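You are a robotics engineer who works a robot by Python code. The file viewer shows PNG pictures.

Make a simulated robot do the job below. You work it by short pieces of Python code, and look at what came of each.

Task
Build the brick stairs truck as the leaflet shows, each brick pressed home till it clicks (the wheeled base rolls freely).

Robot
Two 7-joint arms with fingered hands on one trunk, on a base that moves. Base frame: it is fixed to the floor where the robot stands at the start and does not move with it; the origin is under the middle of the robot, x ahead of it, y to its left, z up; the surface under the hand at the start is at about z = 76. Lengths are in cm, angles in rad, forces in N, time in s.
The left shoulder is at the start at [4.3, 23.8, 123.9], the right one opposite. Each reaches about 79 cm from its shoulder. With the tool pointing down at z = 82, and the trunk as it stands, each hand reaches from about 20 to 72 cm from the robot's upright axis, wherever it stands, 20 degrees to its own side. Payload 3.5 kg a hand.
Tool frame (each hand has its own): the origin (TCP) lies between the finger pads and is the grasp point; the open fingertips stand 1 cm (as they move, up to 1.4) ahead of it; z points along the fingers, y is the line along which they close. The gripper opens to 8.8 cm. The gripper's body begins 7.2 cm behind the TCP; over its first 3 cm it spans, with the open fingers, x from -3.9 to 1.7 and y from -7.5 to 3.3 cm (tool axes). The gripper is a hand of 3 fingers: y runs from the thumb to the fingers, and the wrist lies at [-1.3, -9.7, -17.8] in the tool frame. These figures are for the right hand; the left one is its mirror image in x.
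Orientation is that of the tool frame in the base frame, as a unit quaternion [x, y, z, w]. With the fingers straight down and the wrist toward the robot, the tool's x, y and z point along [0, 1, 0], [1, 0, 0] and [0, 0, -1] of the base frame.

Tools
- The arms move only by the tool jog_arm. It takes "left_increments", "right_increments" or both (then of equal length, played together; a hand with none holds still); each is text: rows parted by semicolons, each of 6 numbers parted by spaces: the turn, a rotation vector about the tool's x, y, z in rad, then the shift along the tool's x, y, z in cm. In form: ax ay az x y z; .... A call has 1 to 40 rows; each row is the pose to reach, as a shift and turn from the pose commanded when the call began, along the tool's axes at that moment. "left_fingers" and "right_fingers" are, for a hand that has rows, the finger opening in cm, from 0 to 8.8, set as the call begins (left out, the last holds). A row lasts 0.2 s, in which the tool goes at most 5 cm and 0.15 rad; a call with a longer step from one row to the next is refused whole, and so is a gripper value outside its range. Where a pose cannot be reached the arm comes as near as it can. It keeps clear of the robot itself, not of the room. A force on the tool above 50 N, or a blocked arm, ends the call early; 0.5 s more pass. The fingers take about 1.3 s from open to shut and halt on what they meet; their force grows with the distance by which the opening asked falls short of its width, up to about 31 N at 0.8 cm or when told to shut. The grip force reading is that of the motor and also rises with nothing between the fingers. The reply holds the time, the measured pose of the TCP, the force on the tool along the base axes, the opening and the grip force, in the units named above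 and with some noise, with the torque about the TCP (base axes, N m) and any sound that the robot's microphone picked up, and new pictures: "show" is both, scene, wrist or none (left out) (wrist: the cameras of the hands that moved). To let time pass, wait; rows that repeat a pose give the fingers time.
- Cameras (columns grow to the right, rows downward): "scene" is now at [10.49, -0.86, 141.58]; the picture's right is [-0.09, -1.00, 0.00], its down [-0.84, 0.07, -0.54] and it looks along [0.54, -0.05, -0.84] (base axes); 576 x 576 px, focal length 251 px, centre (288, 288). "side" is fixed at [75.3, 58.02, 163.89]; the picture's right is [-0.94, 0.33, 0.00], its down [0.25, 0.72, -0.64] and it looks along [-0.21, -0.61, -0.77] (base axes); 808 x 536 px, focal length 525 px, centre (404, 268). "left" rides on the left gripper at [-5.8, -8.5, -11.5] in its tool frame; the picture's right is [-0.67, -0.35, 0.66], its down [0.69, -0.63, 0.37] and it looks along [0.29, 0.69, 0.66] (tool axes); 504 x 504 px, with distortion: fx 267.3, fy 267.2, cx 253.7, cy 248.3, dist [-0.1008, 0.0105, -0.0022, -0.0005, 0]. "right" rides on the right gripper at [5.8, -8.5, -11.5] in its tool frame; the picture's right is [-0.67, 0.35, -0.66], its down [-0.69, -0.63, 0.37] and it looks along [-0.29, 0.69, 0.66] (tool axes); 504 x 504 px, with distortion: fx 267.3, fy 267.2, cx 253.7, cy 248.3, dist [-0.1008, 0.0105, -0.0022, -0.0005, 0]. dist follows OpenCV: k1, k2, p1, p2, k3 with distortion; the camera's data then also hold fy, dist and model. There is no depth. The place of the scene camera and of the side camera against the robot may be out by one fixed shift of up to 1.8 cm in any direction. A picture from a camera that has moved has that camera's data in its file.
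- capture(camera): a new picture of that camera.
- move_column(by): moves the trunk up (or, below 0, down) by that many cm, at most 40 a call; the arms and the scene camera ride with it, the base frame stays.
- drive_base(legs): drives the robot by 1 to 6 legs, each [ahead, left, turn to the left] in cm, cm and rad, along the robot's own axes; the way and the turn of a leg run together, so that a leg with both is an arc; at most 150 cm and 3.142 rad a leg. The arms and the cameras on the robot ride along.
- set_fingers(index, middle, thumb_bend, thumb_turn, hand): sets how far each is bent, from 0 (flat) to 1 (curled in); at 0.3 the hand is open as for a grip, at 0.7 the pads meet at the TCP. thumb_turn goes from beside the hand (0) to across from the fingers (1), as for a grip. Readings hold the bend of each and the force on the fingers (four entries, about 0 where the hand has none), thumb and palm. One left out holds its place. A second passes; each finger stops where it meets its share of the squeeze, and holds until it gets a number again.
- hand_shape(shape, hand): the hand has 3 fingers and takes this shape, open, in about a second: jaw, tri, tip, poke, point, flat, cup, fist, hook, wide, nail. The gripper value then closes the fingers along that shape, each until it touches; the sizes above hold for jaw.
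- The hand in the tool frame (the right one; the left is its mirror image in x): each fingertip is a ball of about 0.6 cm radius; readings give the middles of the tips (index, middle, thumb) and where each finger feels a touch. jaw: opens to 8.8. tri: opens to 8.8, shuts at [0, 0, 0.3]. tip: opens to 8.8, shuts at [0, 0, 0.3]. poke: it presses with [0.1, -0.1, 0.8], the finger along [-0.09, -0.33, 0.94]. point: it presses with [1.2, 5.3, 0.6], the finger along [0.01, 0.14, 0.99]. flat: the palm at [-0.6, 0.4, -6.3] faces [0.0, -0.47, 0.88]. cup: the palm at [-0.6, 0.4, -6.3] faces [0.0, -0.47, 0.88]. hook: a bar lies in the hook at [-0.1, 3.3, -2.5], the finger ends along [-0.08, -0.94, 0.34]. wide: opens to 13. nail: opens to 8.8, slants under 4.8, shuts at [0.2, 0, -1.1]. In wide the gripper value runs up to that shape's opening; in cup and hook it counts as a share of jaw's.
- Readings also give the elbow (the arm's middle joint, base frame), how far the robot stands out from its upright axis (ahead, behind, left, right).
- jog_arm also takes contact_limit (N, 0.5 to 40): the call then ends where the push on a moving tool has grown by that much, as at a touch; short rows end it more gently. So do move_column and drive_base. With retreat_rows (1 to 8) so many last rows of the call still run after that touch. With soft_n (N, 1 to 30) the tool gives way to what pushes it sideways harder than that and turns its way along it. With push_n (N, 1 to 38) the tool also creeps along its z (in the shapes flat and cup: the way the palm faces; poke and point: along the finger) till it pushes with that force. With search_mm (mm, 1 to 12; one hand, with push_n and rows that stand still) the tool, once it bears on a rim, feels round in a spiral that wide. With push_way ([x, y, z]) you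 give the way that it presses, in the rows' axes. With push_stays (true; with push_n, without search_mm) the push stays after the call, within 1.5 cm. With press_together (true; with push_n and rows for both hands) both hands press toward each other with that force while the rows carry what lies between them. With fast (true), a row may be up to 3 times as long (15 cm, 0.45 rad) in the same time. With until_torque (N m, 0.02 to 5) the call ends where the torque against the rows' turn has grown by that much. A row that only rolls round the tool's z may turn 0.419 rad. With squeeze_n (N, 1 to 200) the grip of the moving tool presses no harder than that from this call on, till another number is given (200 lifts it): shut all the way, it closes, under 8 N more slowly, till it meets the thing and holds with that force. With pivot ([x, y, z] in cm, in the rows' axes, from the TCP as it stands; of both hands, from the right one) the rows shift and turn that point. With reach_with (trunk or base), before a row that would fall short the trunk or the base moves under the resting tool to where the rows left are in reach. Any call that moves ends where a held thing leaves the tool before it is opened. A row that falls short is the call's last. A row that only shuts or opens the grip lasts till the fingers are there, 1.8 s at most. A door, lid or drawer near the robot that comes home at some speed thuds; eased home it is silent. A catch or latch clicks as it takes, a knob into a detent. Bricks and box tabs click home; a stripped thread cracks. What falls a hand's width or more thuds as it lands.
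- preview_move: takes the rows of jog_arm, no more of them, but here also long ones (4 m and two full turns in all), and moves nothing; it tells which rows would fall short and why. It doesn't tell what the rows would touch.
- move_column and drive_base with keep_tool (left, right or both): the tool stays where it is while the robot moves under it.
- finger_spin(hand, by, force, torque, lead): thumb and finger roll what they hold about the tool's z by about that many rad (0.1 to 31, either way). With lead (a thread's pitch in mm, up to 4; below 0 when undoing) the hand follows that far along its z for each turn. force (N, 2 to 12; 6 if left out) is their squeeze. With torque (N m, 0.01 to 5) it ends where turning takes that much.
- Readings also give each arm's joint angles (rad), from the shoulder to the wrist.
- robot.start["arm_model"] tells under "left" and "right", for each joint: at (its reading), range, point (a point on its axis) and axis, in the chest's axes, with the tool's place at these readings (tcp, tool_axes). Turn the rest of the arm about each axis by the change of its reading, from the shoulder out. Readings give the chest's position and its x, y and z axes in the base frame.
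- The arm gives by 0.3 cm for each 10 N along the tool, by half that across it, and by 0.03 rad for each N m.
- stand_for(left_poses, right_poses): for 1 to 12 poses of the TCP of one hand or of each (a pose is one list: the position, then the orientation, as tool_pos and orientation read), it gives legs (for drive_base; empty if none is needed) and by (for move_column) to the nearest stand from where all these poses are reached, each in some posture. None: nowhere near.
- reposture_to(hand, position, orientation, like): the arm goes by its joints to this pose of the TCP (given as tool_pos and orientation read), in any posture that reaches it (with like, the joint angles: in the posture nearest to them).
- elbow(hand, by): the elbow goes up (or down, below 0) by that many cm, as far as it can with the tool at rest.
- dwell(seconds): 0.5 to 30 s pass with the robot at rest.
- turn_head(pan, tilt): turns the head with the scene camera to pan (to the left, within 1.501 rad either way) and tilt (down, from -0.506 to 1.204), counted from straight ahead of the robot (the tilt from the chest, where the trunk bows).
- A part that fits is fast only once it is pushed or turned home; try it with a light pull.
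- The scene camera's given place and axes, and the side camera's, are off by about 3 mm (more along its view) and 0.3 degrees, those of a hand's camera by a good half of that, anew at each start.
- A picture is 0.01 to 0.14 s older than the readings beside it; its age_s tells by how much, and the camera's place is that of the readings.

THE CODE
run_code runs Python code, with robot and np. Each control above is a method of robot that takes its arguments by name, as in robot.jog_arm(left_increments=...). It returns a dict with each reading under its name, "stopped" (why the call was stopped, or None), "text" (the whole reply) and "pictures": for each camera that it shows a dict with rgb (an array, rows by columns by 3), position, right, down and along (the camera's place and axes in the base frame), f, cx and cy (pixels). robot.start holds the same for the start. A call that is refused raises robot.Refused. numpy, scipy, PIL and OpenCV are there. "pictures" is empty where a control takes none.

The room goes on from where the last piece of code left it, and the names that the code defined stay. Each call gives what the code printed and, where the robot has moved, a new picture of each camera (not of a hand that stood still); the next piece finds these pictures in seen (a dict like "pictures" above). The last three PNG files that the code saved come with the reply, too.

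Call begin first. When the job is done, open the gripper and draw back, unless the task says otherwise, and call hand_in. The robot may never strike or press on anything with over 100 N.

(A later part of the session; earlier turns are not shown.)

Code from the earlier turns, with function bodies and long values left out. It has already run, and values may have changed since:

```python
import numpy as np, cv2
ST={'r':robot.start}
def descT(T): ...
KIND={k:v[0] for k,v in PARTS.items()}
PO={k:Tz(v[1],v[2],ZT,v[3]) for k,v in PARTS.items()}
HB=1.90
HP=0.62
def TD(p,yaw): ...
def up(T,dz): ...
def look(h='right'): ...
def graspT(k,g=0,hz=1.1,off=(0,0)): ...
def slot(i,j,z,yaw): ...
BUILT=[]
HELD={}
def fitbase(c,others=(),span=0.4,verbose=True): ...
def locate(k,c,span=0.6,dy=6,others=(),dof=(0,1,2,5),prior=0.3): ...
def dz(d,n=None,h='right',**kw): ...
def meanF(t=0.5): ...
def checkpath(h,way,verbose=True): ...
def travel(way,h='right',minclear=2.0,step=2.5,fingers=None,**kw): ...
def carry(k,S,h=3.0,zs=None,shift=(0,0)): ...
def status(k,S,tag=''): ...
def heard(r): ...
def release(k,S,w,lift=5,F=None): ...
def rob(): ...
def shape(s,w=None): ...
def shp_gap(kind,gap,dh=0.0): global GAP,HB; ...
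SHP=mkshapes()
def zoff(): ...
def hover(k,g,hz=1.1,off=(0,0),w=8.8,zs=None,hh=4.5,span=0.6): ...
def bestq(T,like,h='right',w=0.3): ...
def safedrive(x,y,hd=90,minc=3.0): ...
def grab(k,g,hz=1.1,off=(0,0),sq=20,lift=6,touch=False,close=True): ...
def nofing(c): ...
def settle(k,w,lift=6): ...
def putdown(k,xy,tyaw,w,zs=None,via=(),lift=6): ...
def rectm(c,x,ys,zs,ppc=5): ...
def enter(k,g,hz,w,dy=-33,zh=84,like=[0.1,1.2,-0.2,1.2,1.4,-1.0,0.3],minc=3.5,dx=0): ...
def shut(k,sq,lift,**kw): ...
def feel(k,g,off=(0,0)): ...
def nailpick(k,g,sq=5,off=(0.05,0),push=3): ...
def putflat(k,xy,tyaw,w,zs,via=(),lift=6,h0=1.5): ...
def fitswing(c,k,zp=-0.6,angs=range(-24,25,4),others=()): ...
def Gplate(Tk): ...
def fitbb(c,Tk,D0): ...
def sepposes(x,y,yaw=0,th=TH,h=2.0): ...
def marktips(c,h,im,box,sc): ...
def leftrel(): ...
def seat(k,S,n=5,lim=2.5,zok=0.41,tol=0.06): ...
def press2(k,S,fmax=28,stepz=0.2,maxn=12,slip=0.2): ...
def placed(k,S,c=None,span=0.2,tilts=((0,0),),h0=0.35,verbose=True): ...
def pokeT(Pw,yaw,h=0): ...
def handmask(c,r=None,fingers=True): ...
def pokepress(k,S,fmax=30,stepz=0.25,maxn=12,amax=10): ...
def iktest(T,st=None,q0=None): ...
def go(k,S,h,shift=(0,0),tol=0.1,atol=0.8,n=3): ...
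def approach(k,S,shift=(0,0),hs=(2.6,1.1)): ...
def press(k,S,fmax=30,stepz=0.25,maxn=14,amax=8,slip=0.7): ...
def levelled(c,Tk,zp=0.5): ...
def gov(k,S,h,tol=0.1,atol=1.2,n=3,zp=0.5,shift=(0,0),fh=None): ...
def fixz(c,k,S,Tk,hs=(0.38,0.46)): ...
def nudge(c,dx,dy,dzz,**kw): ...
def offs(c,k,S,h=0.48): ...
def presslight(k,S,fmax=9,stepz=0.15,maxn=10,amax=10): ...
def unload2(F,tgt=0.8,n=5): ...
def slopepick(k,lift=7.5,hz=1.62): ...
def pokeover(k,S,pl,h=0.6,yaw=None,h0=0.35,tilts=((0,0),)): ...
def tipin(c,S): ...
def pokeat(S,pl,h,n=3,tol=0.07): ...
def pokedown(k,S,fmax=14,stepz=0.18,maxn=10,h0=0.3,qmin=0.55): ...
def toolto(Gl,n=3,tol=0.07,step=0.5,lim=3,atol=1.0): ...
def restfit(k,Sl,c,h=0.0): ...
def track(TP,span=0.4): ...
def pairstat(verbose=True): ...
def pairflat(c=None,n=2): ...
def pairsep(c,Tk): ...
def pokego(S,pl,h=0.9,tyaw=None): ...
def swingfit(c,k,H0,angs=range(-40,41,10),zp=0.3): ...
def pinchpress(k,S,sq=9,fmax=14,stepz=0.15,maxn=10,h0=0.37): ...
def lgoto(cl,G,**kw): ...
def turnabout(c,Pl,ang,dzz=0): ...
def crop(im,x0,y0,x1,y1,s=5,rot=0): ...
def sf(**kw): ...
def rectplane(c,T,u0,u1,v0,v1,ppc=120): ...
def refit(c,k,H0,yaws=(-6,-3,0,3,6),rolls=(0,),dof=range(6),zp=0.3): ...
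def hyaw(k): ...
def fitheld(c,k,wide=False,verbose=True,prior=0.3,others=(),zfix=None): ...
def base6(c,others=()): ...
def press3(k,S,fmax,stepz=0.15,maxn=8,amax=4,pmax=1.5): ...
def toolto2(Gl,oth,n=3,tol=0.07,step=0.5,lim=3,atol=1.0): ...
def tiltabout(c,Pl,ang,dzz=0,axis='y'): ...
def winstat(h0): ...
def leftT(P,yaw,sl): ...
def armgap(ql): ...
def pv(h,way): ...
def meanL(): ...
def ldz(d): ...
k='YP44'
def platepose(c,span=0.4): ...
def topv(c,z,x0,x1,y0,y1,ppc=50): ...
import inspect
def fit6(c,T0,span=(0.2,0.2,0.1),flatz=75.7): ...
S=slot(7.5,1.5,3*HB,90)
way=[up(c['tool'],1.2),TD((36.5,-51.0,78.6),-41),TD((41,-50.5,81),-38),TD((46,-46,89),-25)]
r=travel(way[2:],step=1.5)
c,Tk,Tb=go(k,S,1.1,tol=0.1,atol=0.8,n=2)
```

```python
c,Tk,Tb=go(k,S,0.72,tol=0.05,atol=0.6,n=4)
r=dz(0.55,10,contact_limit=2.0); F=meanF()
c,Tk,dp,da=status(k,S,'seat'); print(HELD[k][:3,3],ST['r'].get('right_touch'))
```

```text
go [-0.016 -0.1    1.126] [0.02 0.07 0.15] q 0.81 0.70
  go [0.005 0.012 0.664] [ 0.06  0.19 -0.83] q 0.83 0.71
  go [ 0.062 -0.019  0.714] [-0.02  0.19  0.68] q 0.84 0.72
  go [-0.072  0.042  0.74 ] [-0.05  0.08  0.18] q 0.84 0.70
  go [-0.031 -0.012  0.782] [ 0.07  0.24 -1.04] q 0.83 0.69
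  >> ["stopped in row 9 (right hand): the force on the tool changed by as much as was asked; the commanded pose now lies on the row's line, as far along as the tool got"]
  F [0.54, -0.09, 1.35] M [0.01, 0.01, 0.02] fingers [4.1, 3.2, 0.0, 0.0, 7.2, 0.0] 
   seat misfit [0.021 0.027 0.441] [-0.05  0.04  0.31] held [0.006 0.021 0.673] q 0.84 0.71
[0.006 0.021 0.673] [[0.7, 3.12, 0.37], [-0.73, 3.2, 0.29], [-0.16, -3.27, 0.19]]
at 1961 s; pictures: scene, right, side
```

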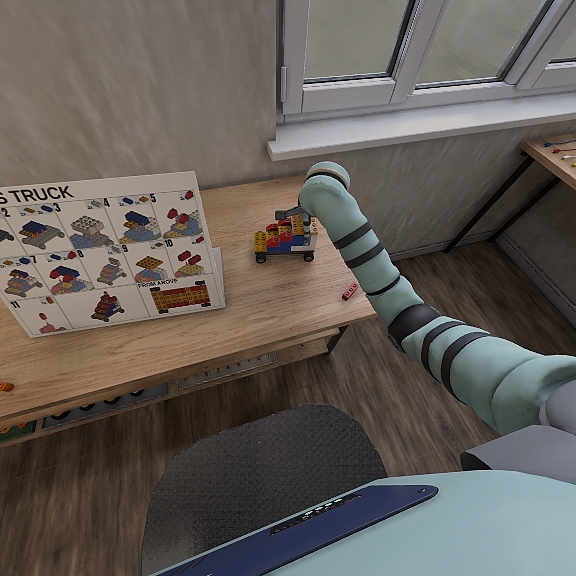

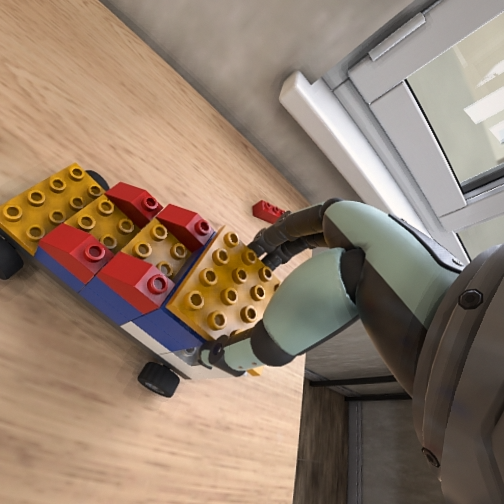

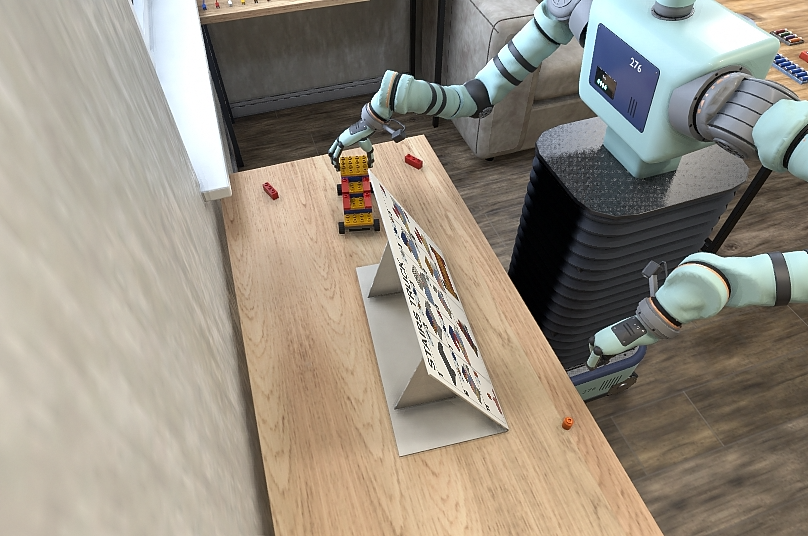

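```python
for i in range(2):
    r=dz(0.1,2); F=meanF(); c,Tk,dp,da=status(k,S,'seat'); print(HELD[k][:3,3],ST['r'].get('right_touch'))
    if F[2]>4: break
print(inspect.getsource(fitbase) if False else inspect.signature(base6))
```

```text
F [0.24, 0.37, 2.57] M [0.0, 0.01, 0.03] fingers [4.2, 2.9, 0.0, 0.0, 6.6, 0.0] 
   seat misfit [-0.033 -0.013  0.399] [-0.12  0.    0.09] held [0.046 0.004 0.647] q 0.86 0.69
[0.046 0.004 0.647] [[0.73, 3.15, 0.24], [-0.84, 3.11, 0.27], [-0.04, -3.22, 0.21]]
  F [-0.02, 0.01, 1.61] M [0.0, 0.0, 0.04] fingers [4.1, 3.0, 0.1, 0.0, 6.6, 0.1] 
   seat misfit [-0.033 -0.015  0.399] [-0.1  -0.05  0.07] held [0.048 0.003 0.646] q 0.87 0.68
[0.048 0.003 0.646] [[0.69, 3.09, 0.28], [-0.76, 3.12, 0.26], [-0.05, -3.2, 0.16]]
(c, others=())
at 1964 s; pictures: scene, side
```

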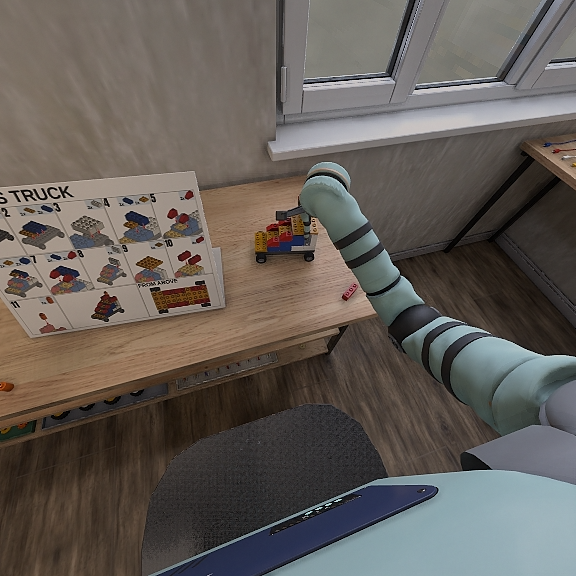

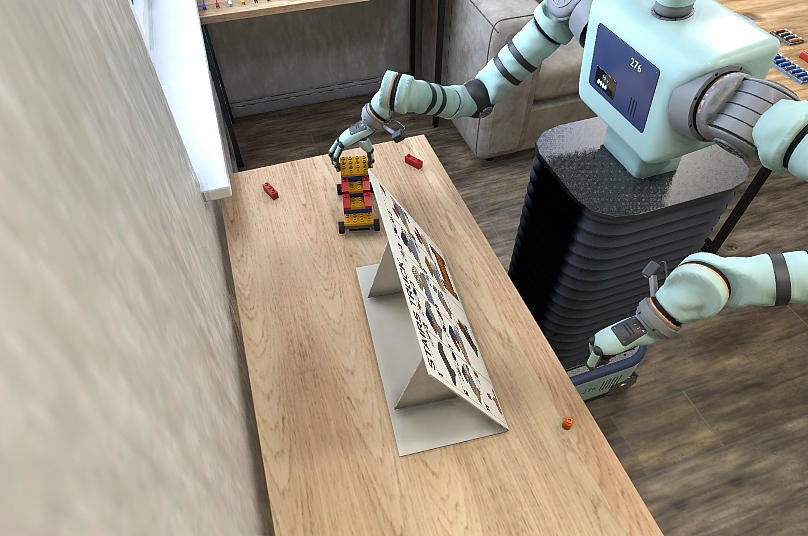

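```python
r=dz(0.13,2); F=meanF(); c,Tk,dp,da=status(k,S,'seat')
F=unload2(F,tgt=1.5)
release(k,S,8.0,lift=4,F=F)
print([b[0] for b in BUILT][-3:])
if BUILT[-1][0]==k: BUILT.pop()
c,T,dp,da=placed(k,S,0.38)
```

```text
F [-1.3, -0.07, 3.14] M [-0.03, 0.02, -0.01] fingers [3.8, 2.7, 0.1, 0.0, 7.4, 0.0] 
   seat misfit [-0.025 -0.002  0.377] [-0.02  0.07  0.12] held [ 0.025 -0.002  0.624] q 0.85 0.69
  F [0.79, 0.07, 2.2] M [0.04, 0.0, 0.01] fingers [4.3, 3.2, 0.1, 0.0, 6.8, 0.0] 
  F [-1.39, 0.06, 1.24] M [-0.01, -0.03, -0.02] fingers [3.6, 2.6, 0.0, 0.0, 7.6, 0.0] 
base p=[ 56.826 -31.383  79.01 ] yaw=-102.88 pitch=0.00 roll=0.00 q 0.65 moved [-0.157  0.279  0.134]
['B1', 'WIN', 'YP44']
Traceback (most recent call last):
  File "code293", line 6, in <module>
    c,T,dp,da=placed(k,S,0.38)
              ~~~~~~^^^^^^^^^^
  File "code120", line 3, in placed
    Tb=fitbase(c,[(sh,PO['base']@up(S,h0))],0.4,verbose=False); best=None
TypeError: 'float' object is not iterable
at 1970 s; pictures: scene, right, side, a.png
```

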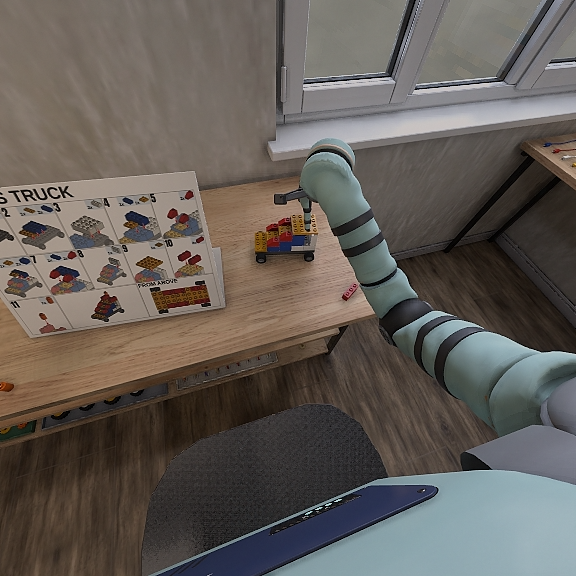

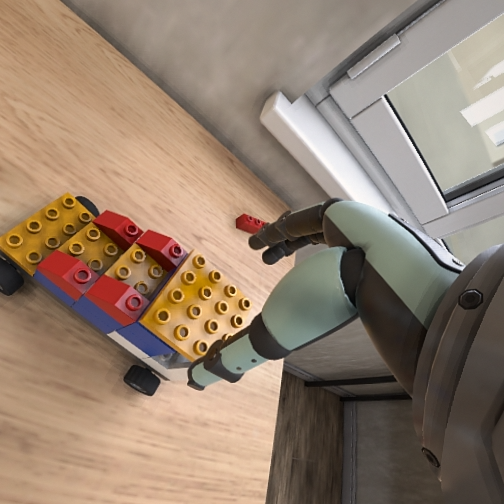

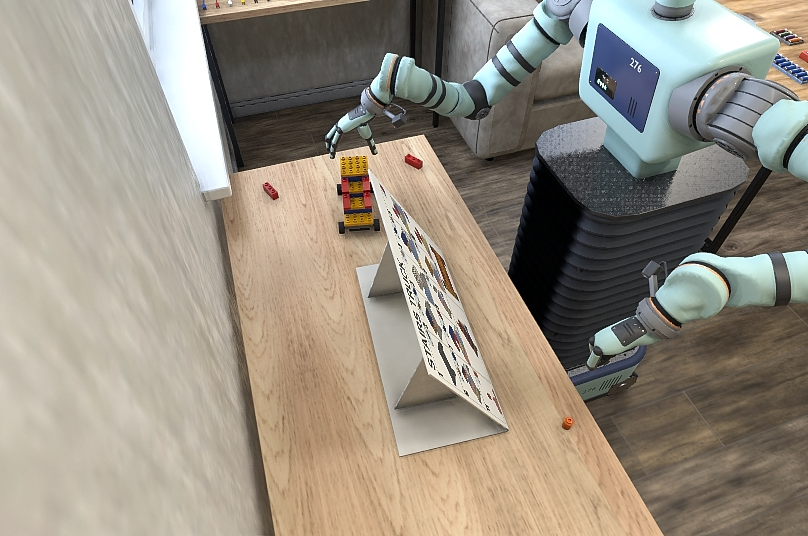

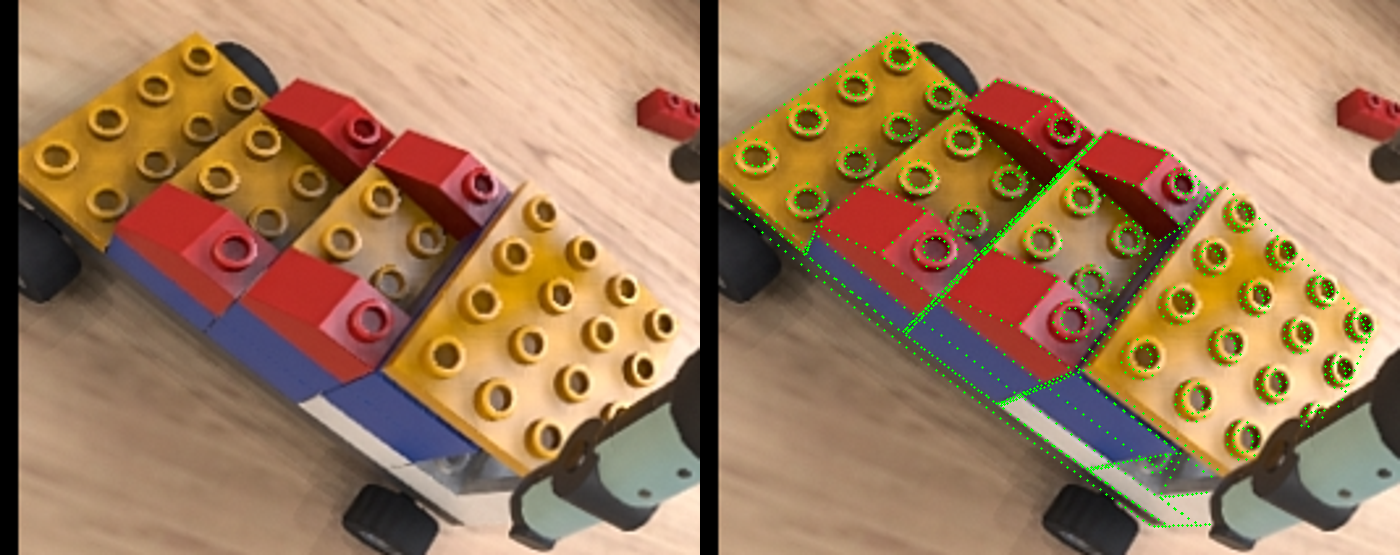

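```python
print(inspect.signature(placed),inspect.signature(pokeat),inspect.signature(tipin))
c,T,dp,da=placed(k,S,h0=0.38)
shape('poke')
pokego(S,(0,0,HP+0.35))
c,T,dp,da=placed(k,S,h0=0.38); print(tipin(c,S))
```

```text
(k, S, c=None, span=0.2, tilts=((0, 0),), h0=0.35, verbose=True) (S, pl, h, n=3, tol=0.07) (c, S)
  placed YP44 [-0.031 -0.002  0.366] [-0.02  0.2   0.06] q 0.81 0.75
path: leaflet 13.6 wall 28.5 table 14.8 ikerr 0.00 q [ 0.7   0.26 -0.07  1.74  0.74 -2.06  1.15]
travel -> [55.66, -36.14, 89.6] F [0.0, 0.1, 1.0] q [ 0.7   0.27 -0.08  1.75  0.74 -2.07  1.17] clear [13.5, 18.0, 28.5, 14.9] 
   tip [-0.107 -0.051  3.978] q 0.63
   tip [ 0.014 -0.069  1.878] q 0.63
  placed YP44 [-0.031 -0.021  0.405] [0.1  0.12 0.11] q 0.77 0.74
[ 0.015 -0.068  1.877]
at 1975 s; pictures: scene, right, side
```

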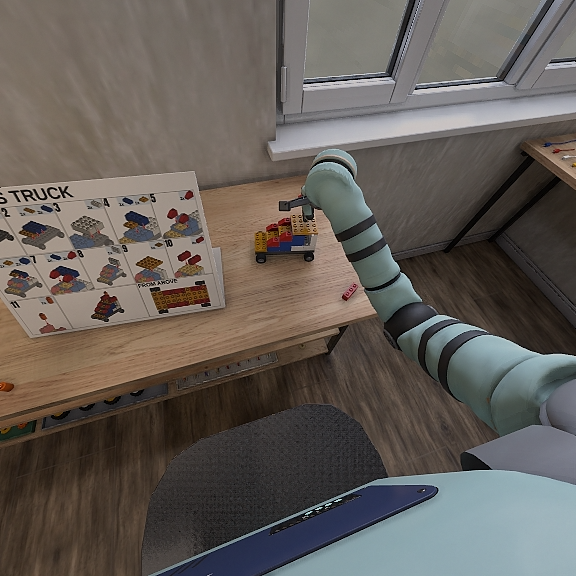

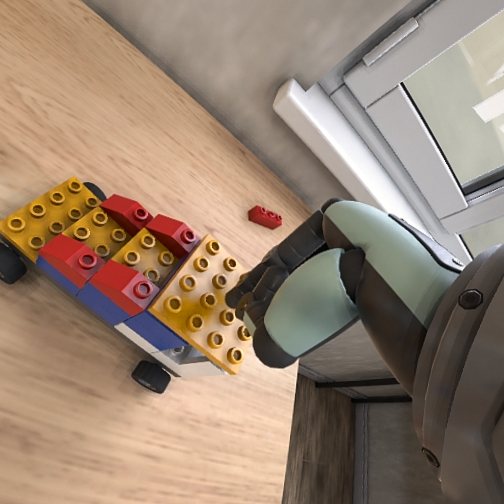

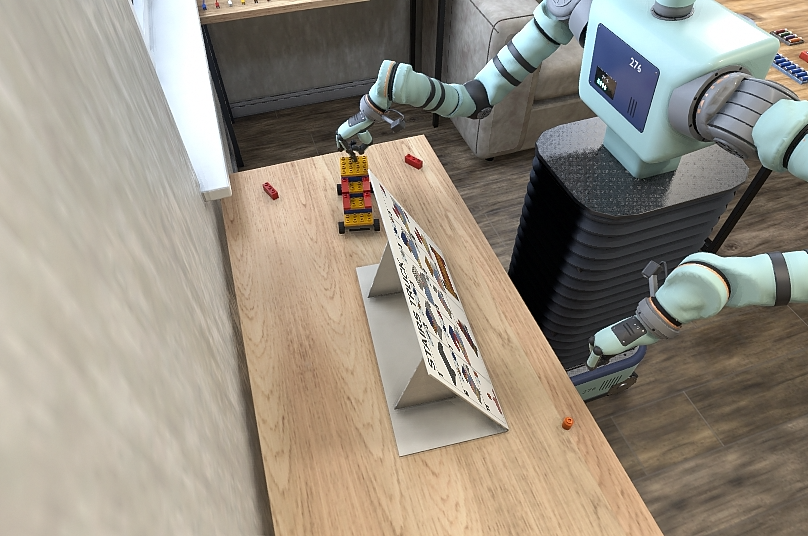

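```python
ok,F=pokedown(k,S,fmax=22,stepz=0.2,maxn=9,h0=0.3); print(ok,F)
```

```text
>> ["stopped in row 11 (right hand): the force on the tool changed by as much as was asked; the commanded pose now lies on the row's line, as far along as the tool got"]
  F [-1.35, 0.41, 3.28] M [-0.01, -0.01, -0.01] fingers [4.1, 0.1, 0.1, 0.0, 0.0, 0.0] 
  F [-0.27, -0.05, 7.86] M [0.01, -0.07, -0.02] fingers [7.7, 0.0, 0.0, 0.0, 0.0, 0.0] 
  placed YP44 [-0.026 -0.015  0.386] [-0.08 -0.04  0.05] q 0.81 0.73
     tip [-0.006  0.092  1.213] [[0.36, 0.38, 0.91], None, None]
  F [0.22, -0.28, 11.71] M [0.07, -0.08, 0.02] fingers [11.5, 0.0, 0.0, 0.1, 0.0, 0.1] 
  placed YP44 [-0.023 -0.008  0.356] [-0.09 -0.06  0.06] q 0.82 0.72
     tip [0.097 0.073 1.153] [[0.34, 0.26, 0.88], None, None]
  F [4.57, -1.13, 9.57] M [0.07, -0.01, -0.01] fingers [11.2, 0.0, 0.1, 0.0, 0.0, 0.0] 
  placed YP44 [-0.028 -0.02   0.357] [ 0.13 -0.02  0.09] q 0.78 0.74
     tip [ 0.131 -0.027  0.914] [[0.44, -0.52, 0.61], None, None]
  F [6.29, -1.26, 14.23] M [0.1, 0.05, -0.01] fingers [16.3, 0.0, 0.1, 0.0, 0.0, 0.0] 
  placed YP44 [-0.028 -0.02   0.35 ] [ 0.33 -0.07  0.1 ] q 0.79 0.73
     tip [ 0.184 -0.037  0.872] [[0.51, -0.59, 0.61], None, None]
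  F [6.75, -1.38, 16.88] M [0.1, 0.07, -0.01] fingers [22.2, 0.0, 0.1, 0.1, 0.0, 0.0] 
  placed YP44 [-0.028 -0.025  0.341] [ 0.5  -0.07  0.07] q 0.78 0.73
     tip [ 0.14  -0.008  0.82 ] [[0.42, -0.56, 0.48], None, None]
  F [4.2, -0.83, 18.11] M [0.1, 0.07, -0.04] fingers [21.2, 0.0, 0.0, 0.1, 0.0, 0.0] 
  placed YP44 [-0.026 -0.023  0.256] [ 2.72 -0.13  0.02] q 0.78 0.74
     tip [0.111 0.001 0.707] [[0.46, -0.66, 0.45], None, None]
  F [4.06, -0.8, 20.58] M [0.12, 0.08, -0.03] fingers [23.5, 0.1, 0.0, 0.1, 0.1, 0.1] 
  placed YP44 [-0.021 -0.01   0.213] [ 3.4  -0.34  0.07] q 0.75 0.73
     tip [ 0.136 -0.004  0.656] [[0.48, -0.71, 0.55], None, None]
  F [5.7, -1.54, 24.18] M [0.18, 0.09, 0.0] fingers [27.8, 0.1, 0.0, 0.1, 0.1, 0.1] 
  placed YP44 [-0.032 -0.021  0.233] [ 3.36 -0.27  0.09] q 0.75 0.71
     tip [ 0.266 -0.022  0.595] [[0.46, -0.81, 0.58], None, None]
False [ 5.7  -1.54 24.18]
at 1991 s; pictures: scene, right, side
```

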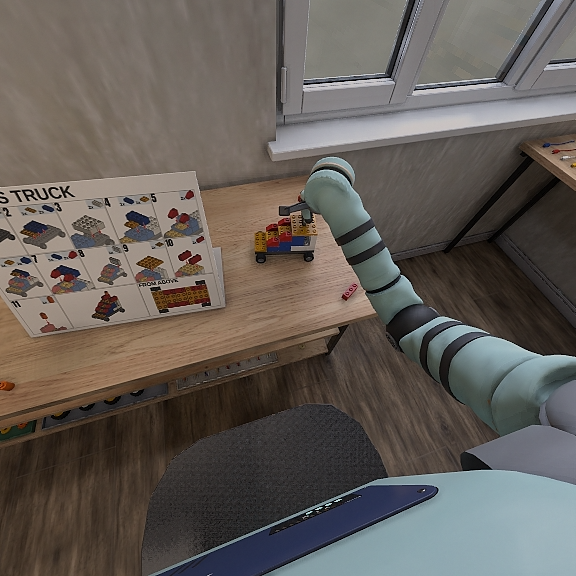

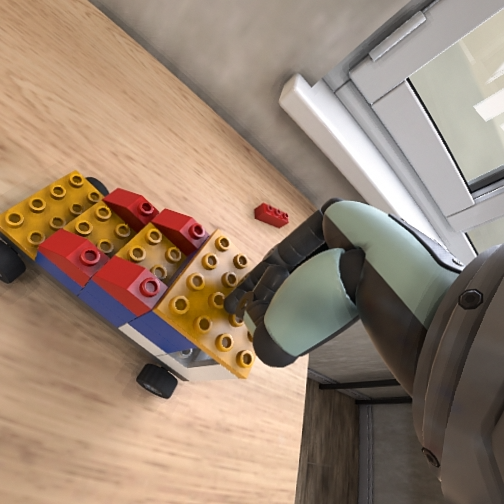

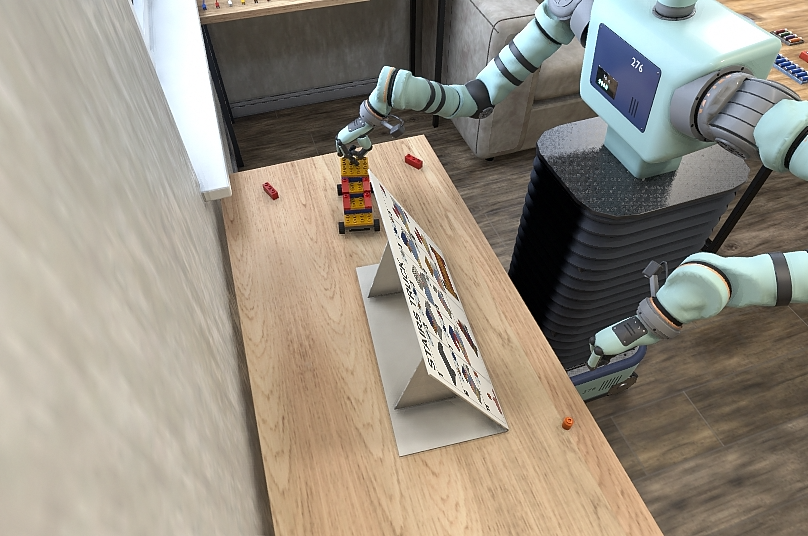

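```python
F=unload2(F); dz(-1.5,3)
c,T,dp,da=placed(k,S,h0=0.22,tilts=((0,0),(3,0)))
pokeat(S,(0.0,1.45,HP+0.3),0.9)
ok,F=pokedown(k,S,fmax=25,stepz=0.22,maxn=9,h0=0.2); print(ok,F)
```

```text
F [-1.34, 0.34, 8.42] M [0.05, 0.06, -0.03] fingers [10.8, 0.0, 0.0, 0.0, 0.0, 0.1] 
  F [-2.77, 0.67, 9.44] M [0.06, -0.05, 0.03] fingers [10.7, 0.1, 0.0, 0.0, 0.0, 0.0] 
  F [-2.77, 0.91, 4.59] M [0.0, 0.01, 0.01] fingers [7.1, 0.0, 0.0, 0.0, 0.0, 0.0] 
  F [0.09, 0.06, 0.49] M [-0.03, 0.01, -0.01] fingers [0.1, 0.1, 0.1, 0.0, 0.0, 0.0] 
  placed YP44 [-0.033 -0.006  0.223] [ 3.35 -0.19  0.05] q 0.77 0.76
   tip [0.017 0.112 2.595] q 0.66
   tip [0.087 1.427 1.808] q 0.66
   tip [0.024 1.449 1.794] q 0.69
  >> ["stopped in row 12 (right hand): the force on the tool changed by as much as was asked; the commanded pose now lies on the row's line, as far along as the tool got"]
  F [-0.86, 0.26, 1.42] M [0.01, 0.02, -0.02] fingers [2.0, 0.0, 0.1, 0.0, 0.0, 0.0] 
  F [-0.93, 0.18, 4.99] M [0.01, 0.0, -0.02] fingers [6.2, 0.0, 0.0, 0.0, 0.0, 0.0] 
  placed YP44 [-0.035 -0.01   0.218] [ 3.1  -0.19 -0.05] q 0.84 0.74
     tip [-0.019  1.458  1.001] [[0.06, 0.33, 0.79], None, None]
  F [-1.99, 0.67, 9.18] M [0.05, -0.01, 0.03] fingers [8.4, 0.0, 0.1, 0.0, 0.1, 0.1] 
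  placed YP44 [-0.028  0.     0.191] [ 3.19 -0.28  0.01] q 0.84 0.74
     tip [-0.022  1.466  0.946] [[0.43, 0.14, 0.8], None, None]
  F [-1.18, 0.0, 11.53] M [0.06, -0.05, 0.02] fingers [12.1, 0.1, 0.0, 0.1, 0.0, 0.1] 
  placed YP44 [-0.029  0.002  0.188] [ 3.11 -0.06  0.  ] q 0.85 0.74
     tip [-0.056  1.468  0.927] [[0.38, 0.22, 0.81], None, None]
  F [-1.07, 0.09, 18.69] M [0.02, -0.06, 0.0] fingers [19.7, 0.0, 0.1, 0.0, 0.1, 0.1] 
  placed YP44 [-0.031  0.002  0.193] [ 3.03 -0.19 -0.01] q 0.83 0.74
     tip [-0.095  1.488  0.992] [[0.26, 0.31, 0.75], None, None]
  F [4.41, -1.03, 20.21] M [0.06, -0.04, -0.04] fingers [19.3, 0.1, 0.1, 0.1, 0.0, 0.0] 
  placed YP44 [-0.035 -0.017  0.114] [ 0.22 -1.42  0.1 ] q 0.81 0.74
     tip [0.057 1.48  0.775] [[0.45, -0.08, 0.82], None, None]
  F [6.5, -1.39, 21.76] M [0.07, 0.02, -0.01] fingers [27.2, 0.1, 0.0, 0.0, 0.0, 0.0] 
  placed YP44 [-0.034 -0.012  0.088] [ 0.14 -1.17  0.15] q 0.79 0.74
     tip [0.132 1.5   0.636] [[0.42, -0.47, 0.64], None, None]
  F [4.73, -1.29, 24.7] M [0.11, 0.05, 0.0] fingers [27.9, 0.0, 0.1, 0.1, 0.0, 0.0] 
  placed YP44 [-0.035 -0.018  0.123] [ 0.27 -1.56  0.09] q 0.81 0.73
     tip [0.057 1.519 0.626] [[0.41, -0.4, 0.66], None, None]
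  F [-0.92, 0.4, 30.27] M [0.13, 0.05, 0.01] fingers [32.6, 0.0, 0.1, 0.1, 0.1, 0.0] 
  placed YP44 [-0.038 -0.027  0.117] [-0.04 -1.41  0.05] q 0.82 0.74
     tip [-0.086  1.549  0.694] [[0.42, -0.26, 0.7], None, None]
False [-0.92  0.4  30.27]
at 2019 s; pictures: scene, right, side
```

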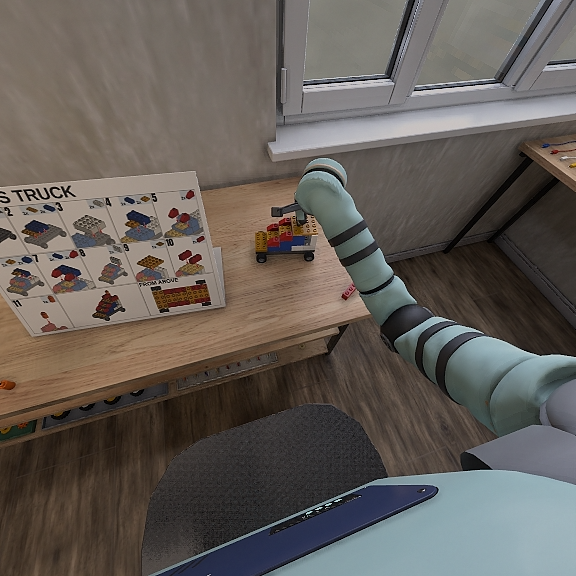

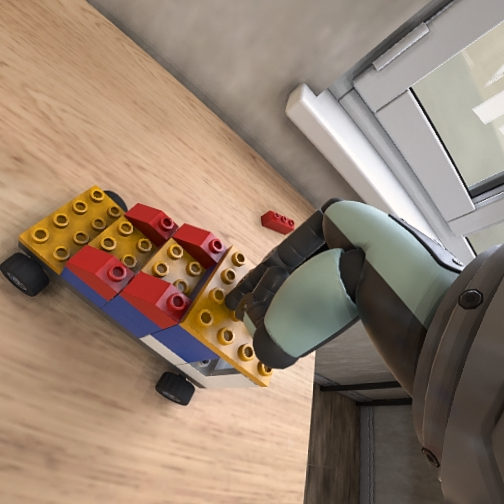

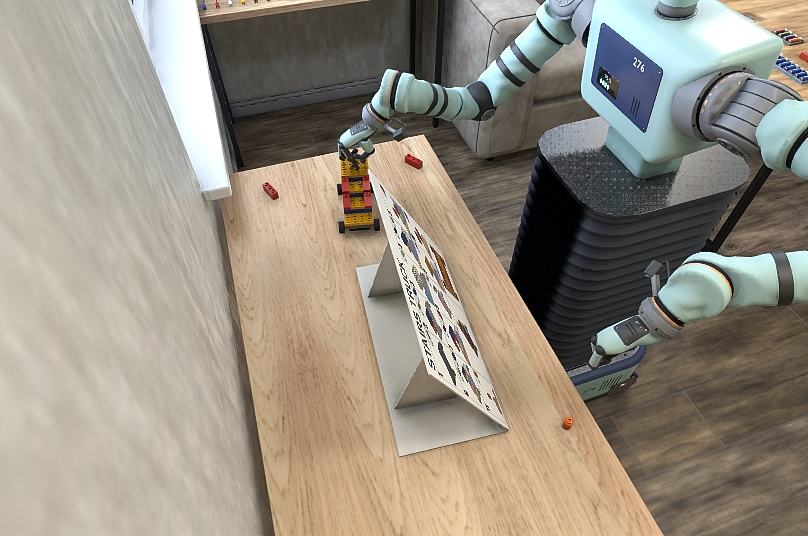

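```python
F=unload2(F,n=7); dz(-1.5,3)
c,T,dp,da=placed(k,S,h0=0.1)
pokeat(S,(1.6,0.0,HP+0.15),0.9)
ok,F=pokedown(k,S,fmax=25,stepz=0.22,maxn=9,h0=0.1); print(ok,F)
```

```text
F [-3.1, 0.98, 12.84] M [-0.02, -0.1, -0.02] fingers [17.4, 0.1, 0.1, 0.1, 0.0, 0.0] 
  F [0.76, -0.17, 2.16] M [0.03, 0.0, 0.0] fingers [1.4, 0.0, 0.1, 0.0, 0.0, 0.1] 
  F [0.85, -0.07, -0.53] M [0.03, -0.02, 0.05] fingers [1.9, 0.0, 0.1, 0.1, 0.1, 0.0] 
  placed YP44 [-0.035 -0.01   0.106] [ 0.   -1.28  0.02] q 0.85 0.75
   tip [-0.016  1.755  2.333] q 0.67
   tip [1.596 0.043 1.633] q 0.61
  >> ["stopped in row 10 (right hand): the force on the tool changed by as much as was asked; the commanded pose now lies on the row's line, as far along as the tool got"]
  F [0.26, -0.11, 1.94] M [-0.01, 0.04, -0.02] fingers [0.7, 0.0, 0.1, 0.1, 0.1, 0.0] 
  F [0.71, -0.43, 4.52] M [0.01, -0.03, -0.01] fingers [5.0, 0.1, 0.0, 0.1, 0.0, 0.1] 
  placed YP44 [-0.031 -0.024  0.131] [ 0.2  -1.31  0.17] q 0.72 0.72
     tip [1.661 0.102 0.873] [[0.54, 0.12, 0.85], None, None]
  F [2.5, -0.87, 7.36] M [0.02, -0.03, -0.05] fingers [6.7, 0.0, 0.0, 0.1, 0.0, 0.0] 
  placed YP44 [-0.033 -0.015  0.125] [ 0.27 -1.33  0.22] q 0.73 0.69
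     tip [1.721 0.056 0.692] [[0.54, -0.41, 0.53], None, None]
  F [3.65, -1.1, 8.91] M [0.11, 0.03, -0.01] fingers [10.8, 0.0, 0.1, 0.0, 0.1, 0.0] 
  placed YP44 [-0.033 -0.013  0.123] [ 0.45 -1.31  0.24] q 0.69 0.71
     tip [1.748 0.012 0.621] [[0.56, -0.64, 0.52], None, None]
  F [3.04, -0.83, 11.74] M [0.05, 0.02, -0.03] fingers [13.5, 0.1, 0.0, 0.1, 0.0, 0.1] 
  placed YP44 [-0.034 -0.017  0.122] [ 0.21 -1.2   0.21] q 0.74 0.69
     tip [1.741 0.025 0.569] [[0.46, -0.66, 0.54], None, None]
  F [5.41, -1.13, 15.72] M [0.1, 0.08, -0.02] fingers [18.2, 0.0, 0.0, 0.0, 0.0, 0.0] 
  placed YP44 [-0.03  -0.002  0.114] [ 0.41 -1.43  0.25] q 0.72 0.69
     tip [1.842 0.016 0.554] [[0.45, -0.77, 0.49], None, None]
  F [7.29, -1.62, 17.99] M [0.11, 0.05, -0.01] fingers [22.5, 0.0, 0.1, 0.1, 0.1, 0.1] 
  placed YP44 [-0.034 -0.015  0.13 ] [ 0.25 -1.28  0.19] q 0.74 0.69
     tip [1.868 0.014 0.481] [[0.52, -0.77, 0.42], None, None]
  F [5.8, -1.57, 21.32] M [0.17, 0.17, -0.02] fingers [36.8, 0.0, 0.1, 0.0, 0.0, 0.1] 
  placed YP44 [-0.036 -0.023  0.137] [ 0.38 -1.39  0.22] q 0.71 0.69
     tip [ 1.852 -0.006  0.413] [[0.41, -1.04, 0.23], None, None]
  F [6.06, -1.0, 25.64] M [0.17, 0.17, -0.05] fingers [41.9, 0.1, 0.0, 0.2, 0.0, 0.0] 
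  placed YP44 [-0.035 -0.013  0.114] [ 0.08 -1.1   0.16] q 0.73 0.70
     tip [ 1.855 -0.009  0.386] [[0.39, -0.93, 0.26], None, None]
False [ 6.06 -1.   25.64]
at 2044 s; pictures: scene, right, side
```

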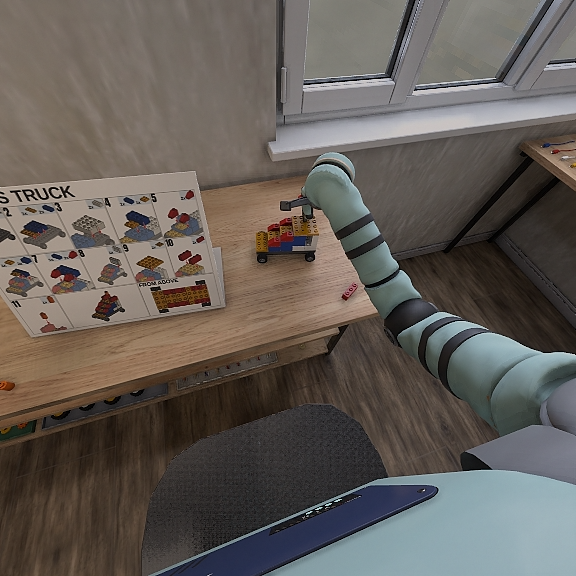

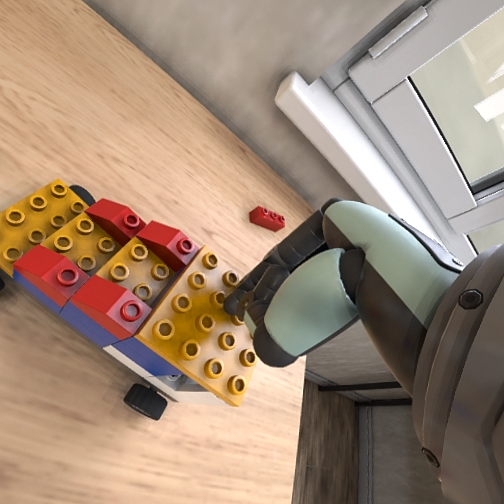

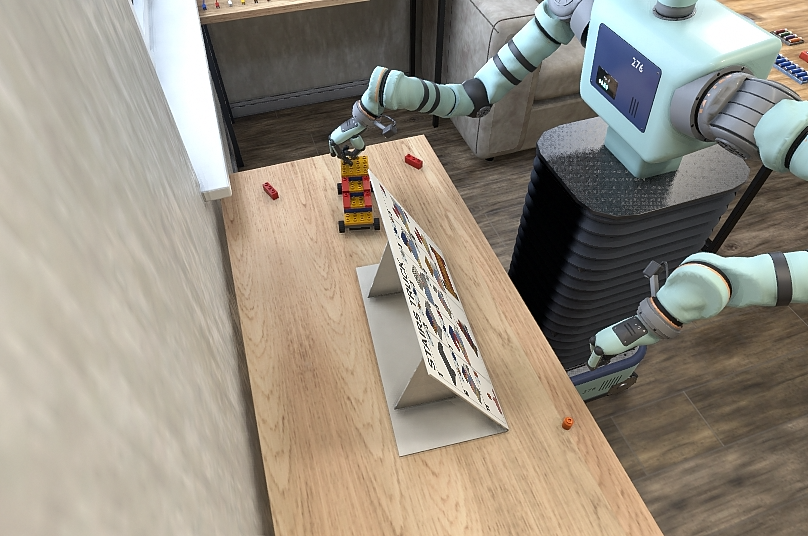

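```python
ok=False
for i in range(4):
    r=dz(0.2,2); ok|=heard(r); F=meanF(); ok|=heard(ST['r'])
    c,T,dp,da=placed(k,S,h0=0.08); print('     tip',tipin(c,S),ST['r'].get('right_touch'),ST['r']['right_fingertips'][0],ST['r']['right_bend'])
    if ok or F[2]>33: break
print(ok)
```

```text
>> ['heard: click']
  F [7.0, -1.4, 28.34] M [0.23, 0.18, -0.06] fingers [45.4, 0.1, 0.0, 0.0, 0.1, 0.0] 
  placed YP44 [-0.035 -0.013  0.057] [0.16 0.09 0.22] q 0.74 0.69
     tip [ 1.889 -0.031  0.314] [[0.44, -1.0, 0.19], None, None] [0.35, -1.02, -0.32] [0.76, 0.93, 1.0, 1.0]
True
at 2045 s; pictures: scene, side
```

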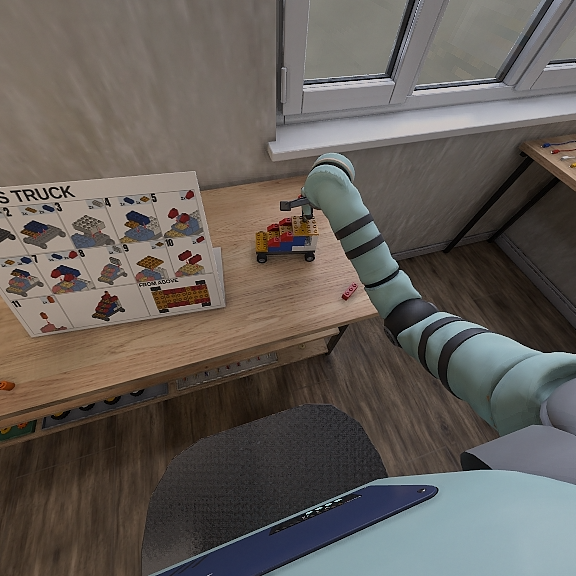

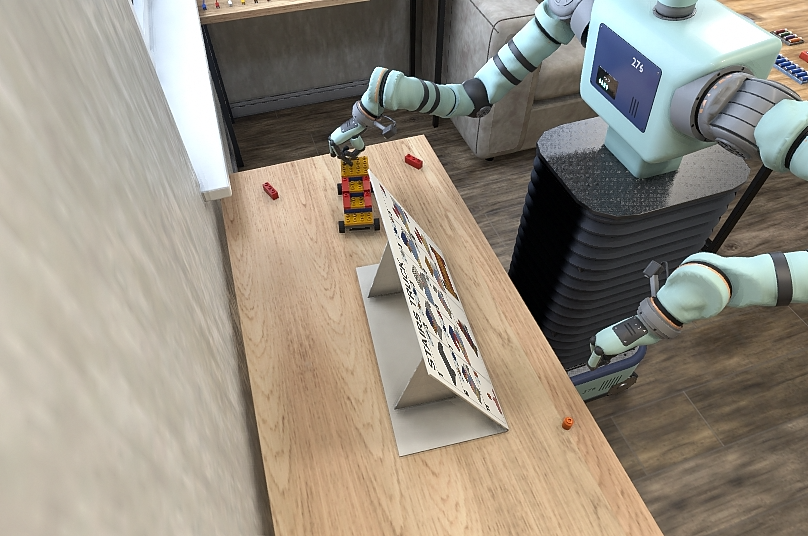

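```python
for i in range(6):
    if F[2]<1: break
    dz(-0.35,2); F=meanF()
dz(-3,4)
c,T,dp,da=placed(k,S,h0=0.03)
print(descT(PO['base']))
BUILT.append((k,S)); print([b[0] for b in BUILT])
c=look(); cv2.imwrite('a.png',cv2.cvtColor(cv2.resize(c['rgb'][150:450,0:320],None,fx=3.5,fy=3.5,interpolation=cv2.INTER_CUBIC),cv2.COLOR_RGB2BGR))
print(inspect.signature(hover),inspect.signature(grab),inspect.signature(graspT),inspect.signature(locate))
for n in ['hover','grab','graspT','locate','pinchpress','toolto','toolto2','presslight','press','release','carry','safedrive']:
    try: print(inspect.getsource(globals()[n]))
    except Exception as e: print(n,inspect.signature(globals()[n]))
```

```text
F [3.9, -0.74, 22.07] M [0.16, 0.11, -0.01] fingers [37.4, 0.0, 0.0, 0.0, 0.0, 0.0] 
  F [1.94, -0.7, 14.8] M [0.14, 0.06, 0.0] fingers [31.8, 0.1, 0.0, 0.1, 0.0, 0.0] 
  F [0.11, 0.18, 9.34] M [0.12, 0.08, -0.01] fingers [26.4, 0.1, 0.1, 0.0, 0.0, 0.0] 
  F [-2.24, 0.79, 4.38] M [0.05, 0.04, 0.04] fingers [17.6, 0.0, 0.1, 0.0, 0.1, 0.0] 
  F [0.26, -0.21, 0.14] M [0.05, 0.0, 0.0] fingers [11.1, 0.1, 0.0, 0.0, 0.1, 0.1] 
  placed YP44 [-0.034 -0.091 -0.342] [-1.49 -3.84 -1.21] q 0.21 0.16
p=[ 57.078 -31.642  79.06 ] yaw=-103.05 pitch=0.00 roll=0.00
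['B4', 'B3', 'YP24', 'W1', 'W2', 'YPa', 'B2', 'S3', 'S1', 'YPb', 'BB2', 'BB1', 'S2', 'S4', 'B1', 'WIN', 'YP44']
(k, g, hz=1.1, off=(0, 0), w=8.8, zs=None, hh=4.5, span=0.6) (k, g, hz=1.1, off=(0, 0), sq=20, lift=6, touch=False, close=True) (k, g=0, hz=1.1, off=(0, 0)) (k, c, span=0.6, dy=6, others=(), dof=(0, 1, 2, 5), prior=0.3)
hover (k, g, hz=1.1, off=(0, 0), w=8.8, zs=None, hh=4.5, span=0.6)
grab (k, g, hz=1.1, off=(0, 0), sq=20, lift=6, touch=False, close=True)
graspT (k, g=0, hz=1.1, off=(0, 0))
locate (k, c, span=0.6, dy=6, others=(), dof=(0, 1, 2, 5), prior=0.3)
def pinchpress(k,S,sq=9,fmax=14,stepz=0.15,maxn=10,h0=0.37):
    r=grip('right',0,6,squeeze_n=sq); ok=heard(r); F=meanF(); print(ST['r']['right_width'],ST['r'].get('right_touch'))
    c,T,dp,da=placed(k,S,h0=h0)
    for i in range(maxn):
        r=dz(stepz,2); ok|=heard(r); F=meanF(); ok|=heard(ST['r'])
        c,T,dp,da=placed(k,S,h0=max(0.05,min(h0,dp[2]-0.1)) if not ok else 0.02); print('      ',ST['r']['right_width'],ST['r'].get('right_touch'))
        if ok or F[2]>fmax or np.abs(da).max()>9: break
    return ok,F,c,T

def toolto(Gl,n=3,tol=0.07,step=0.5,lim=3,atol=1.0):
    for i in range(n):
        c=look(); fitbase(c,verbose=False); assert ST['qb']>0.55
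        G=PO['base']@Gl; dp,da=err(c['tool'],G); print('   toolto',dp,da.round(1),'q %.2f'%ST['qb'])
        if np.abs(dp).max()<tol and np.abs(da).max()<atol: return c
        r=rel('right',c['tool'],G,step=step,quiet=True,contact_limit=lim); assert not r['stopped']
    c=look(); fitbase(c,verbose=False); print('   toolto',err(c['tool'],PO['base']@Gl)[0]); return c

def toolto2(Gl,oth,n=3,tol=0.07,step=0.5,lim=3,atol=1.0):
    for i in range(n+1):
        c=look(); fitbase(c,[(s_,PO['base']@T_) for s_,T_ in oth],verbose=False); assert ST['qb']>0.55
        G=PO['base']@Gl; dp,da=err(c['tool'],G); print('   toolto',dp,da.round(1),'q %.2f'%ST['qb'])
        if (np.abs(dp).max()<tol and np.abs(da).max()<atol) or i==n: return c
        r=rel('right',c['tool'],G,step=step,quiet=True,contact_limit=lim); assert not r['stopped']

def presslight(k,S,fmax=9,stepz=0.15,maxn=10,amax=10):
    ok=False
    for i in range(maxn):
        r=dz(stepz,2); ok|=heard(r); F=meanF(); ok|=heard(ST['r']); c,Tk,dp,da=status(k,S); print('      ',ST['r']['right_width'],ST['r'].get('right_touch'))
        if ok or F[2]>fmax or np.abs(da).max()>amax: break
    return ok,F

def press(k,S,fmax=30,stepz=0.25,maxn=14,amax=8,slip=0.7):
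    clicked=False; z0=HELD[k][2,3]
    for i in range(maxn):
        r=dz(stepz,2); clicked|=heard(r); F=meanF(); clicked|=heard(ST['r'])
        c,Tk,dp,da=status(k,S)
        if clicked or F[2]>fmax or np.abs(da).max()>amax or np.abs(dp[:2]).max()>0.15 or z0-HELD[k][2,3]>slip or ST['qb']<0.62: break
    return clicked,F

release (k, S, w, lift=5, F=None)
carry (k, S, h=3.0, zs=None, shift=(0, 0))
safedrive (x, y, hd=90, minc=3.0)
at 2055 s; pictures: scene, right, side, a.png
```

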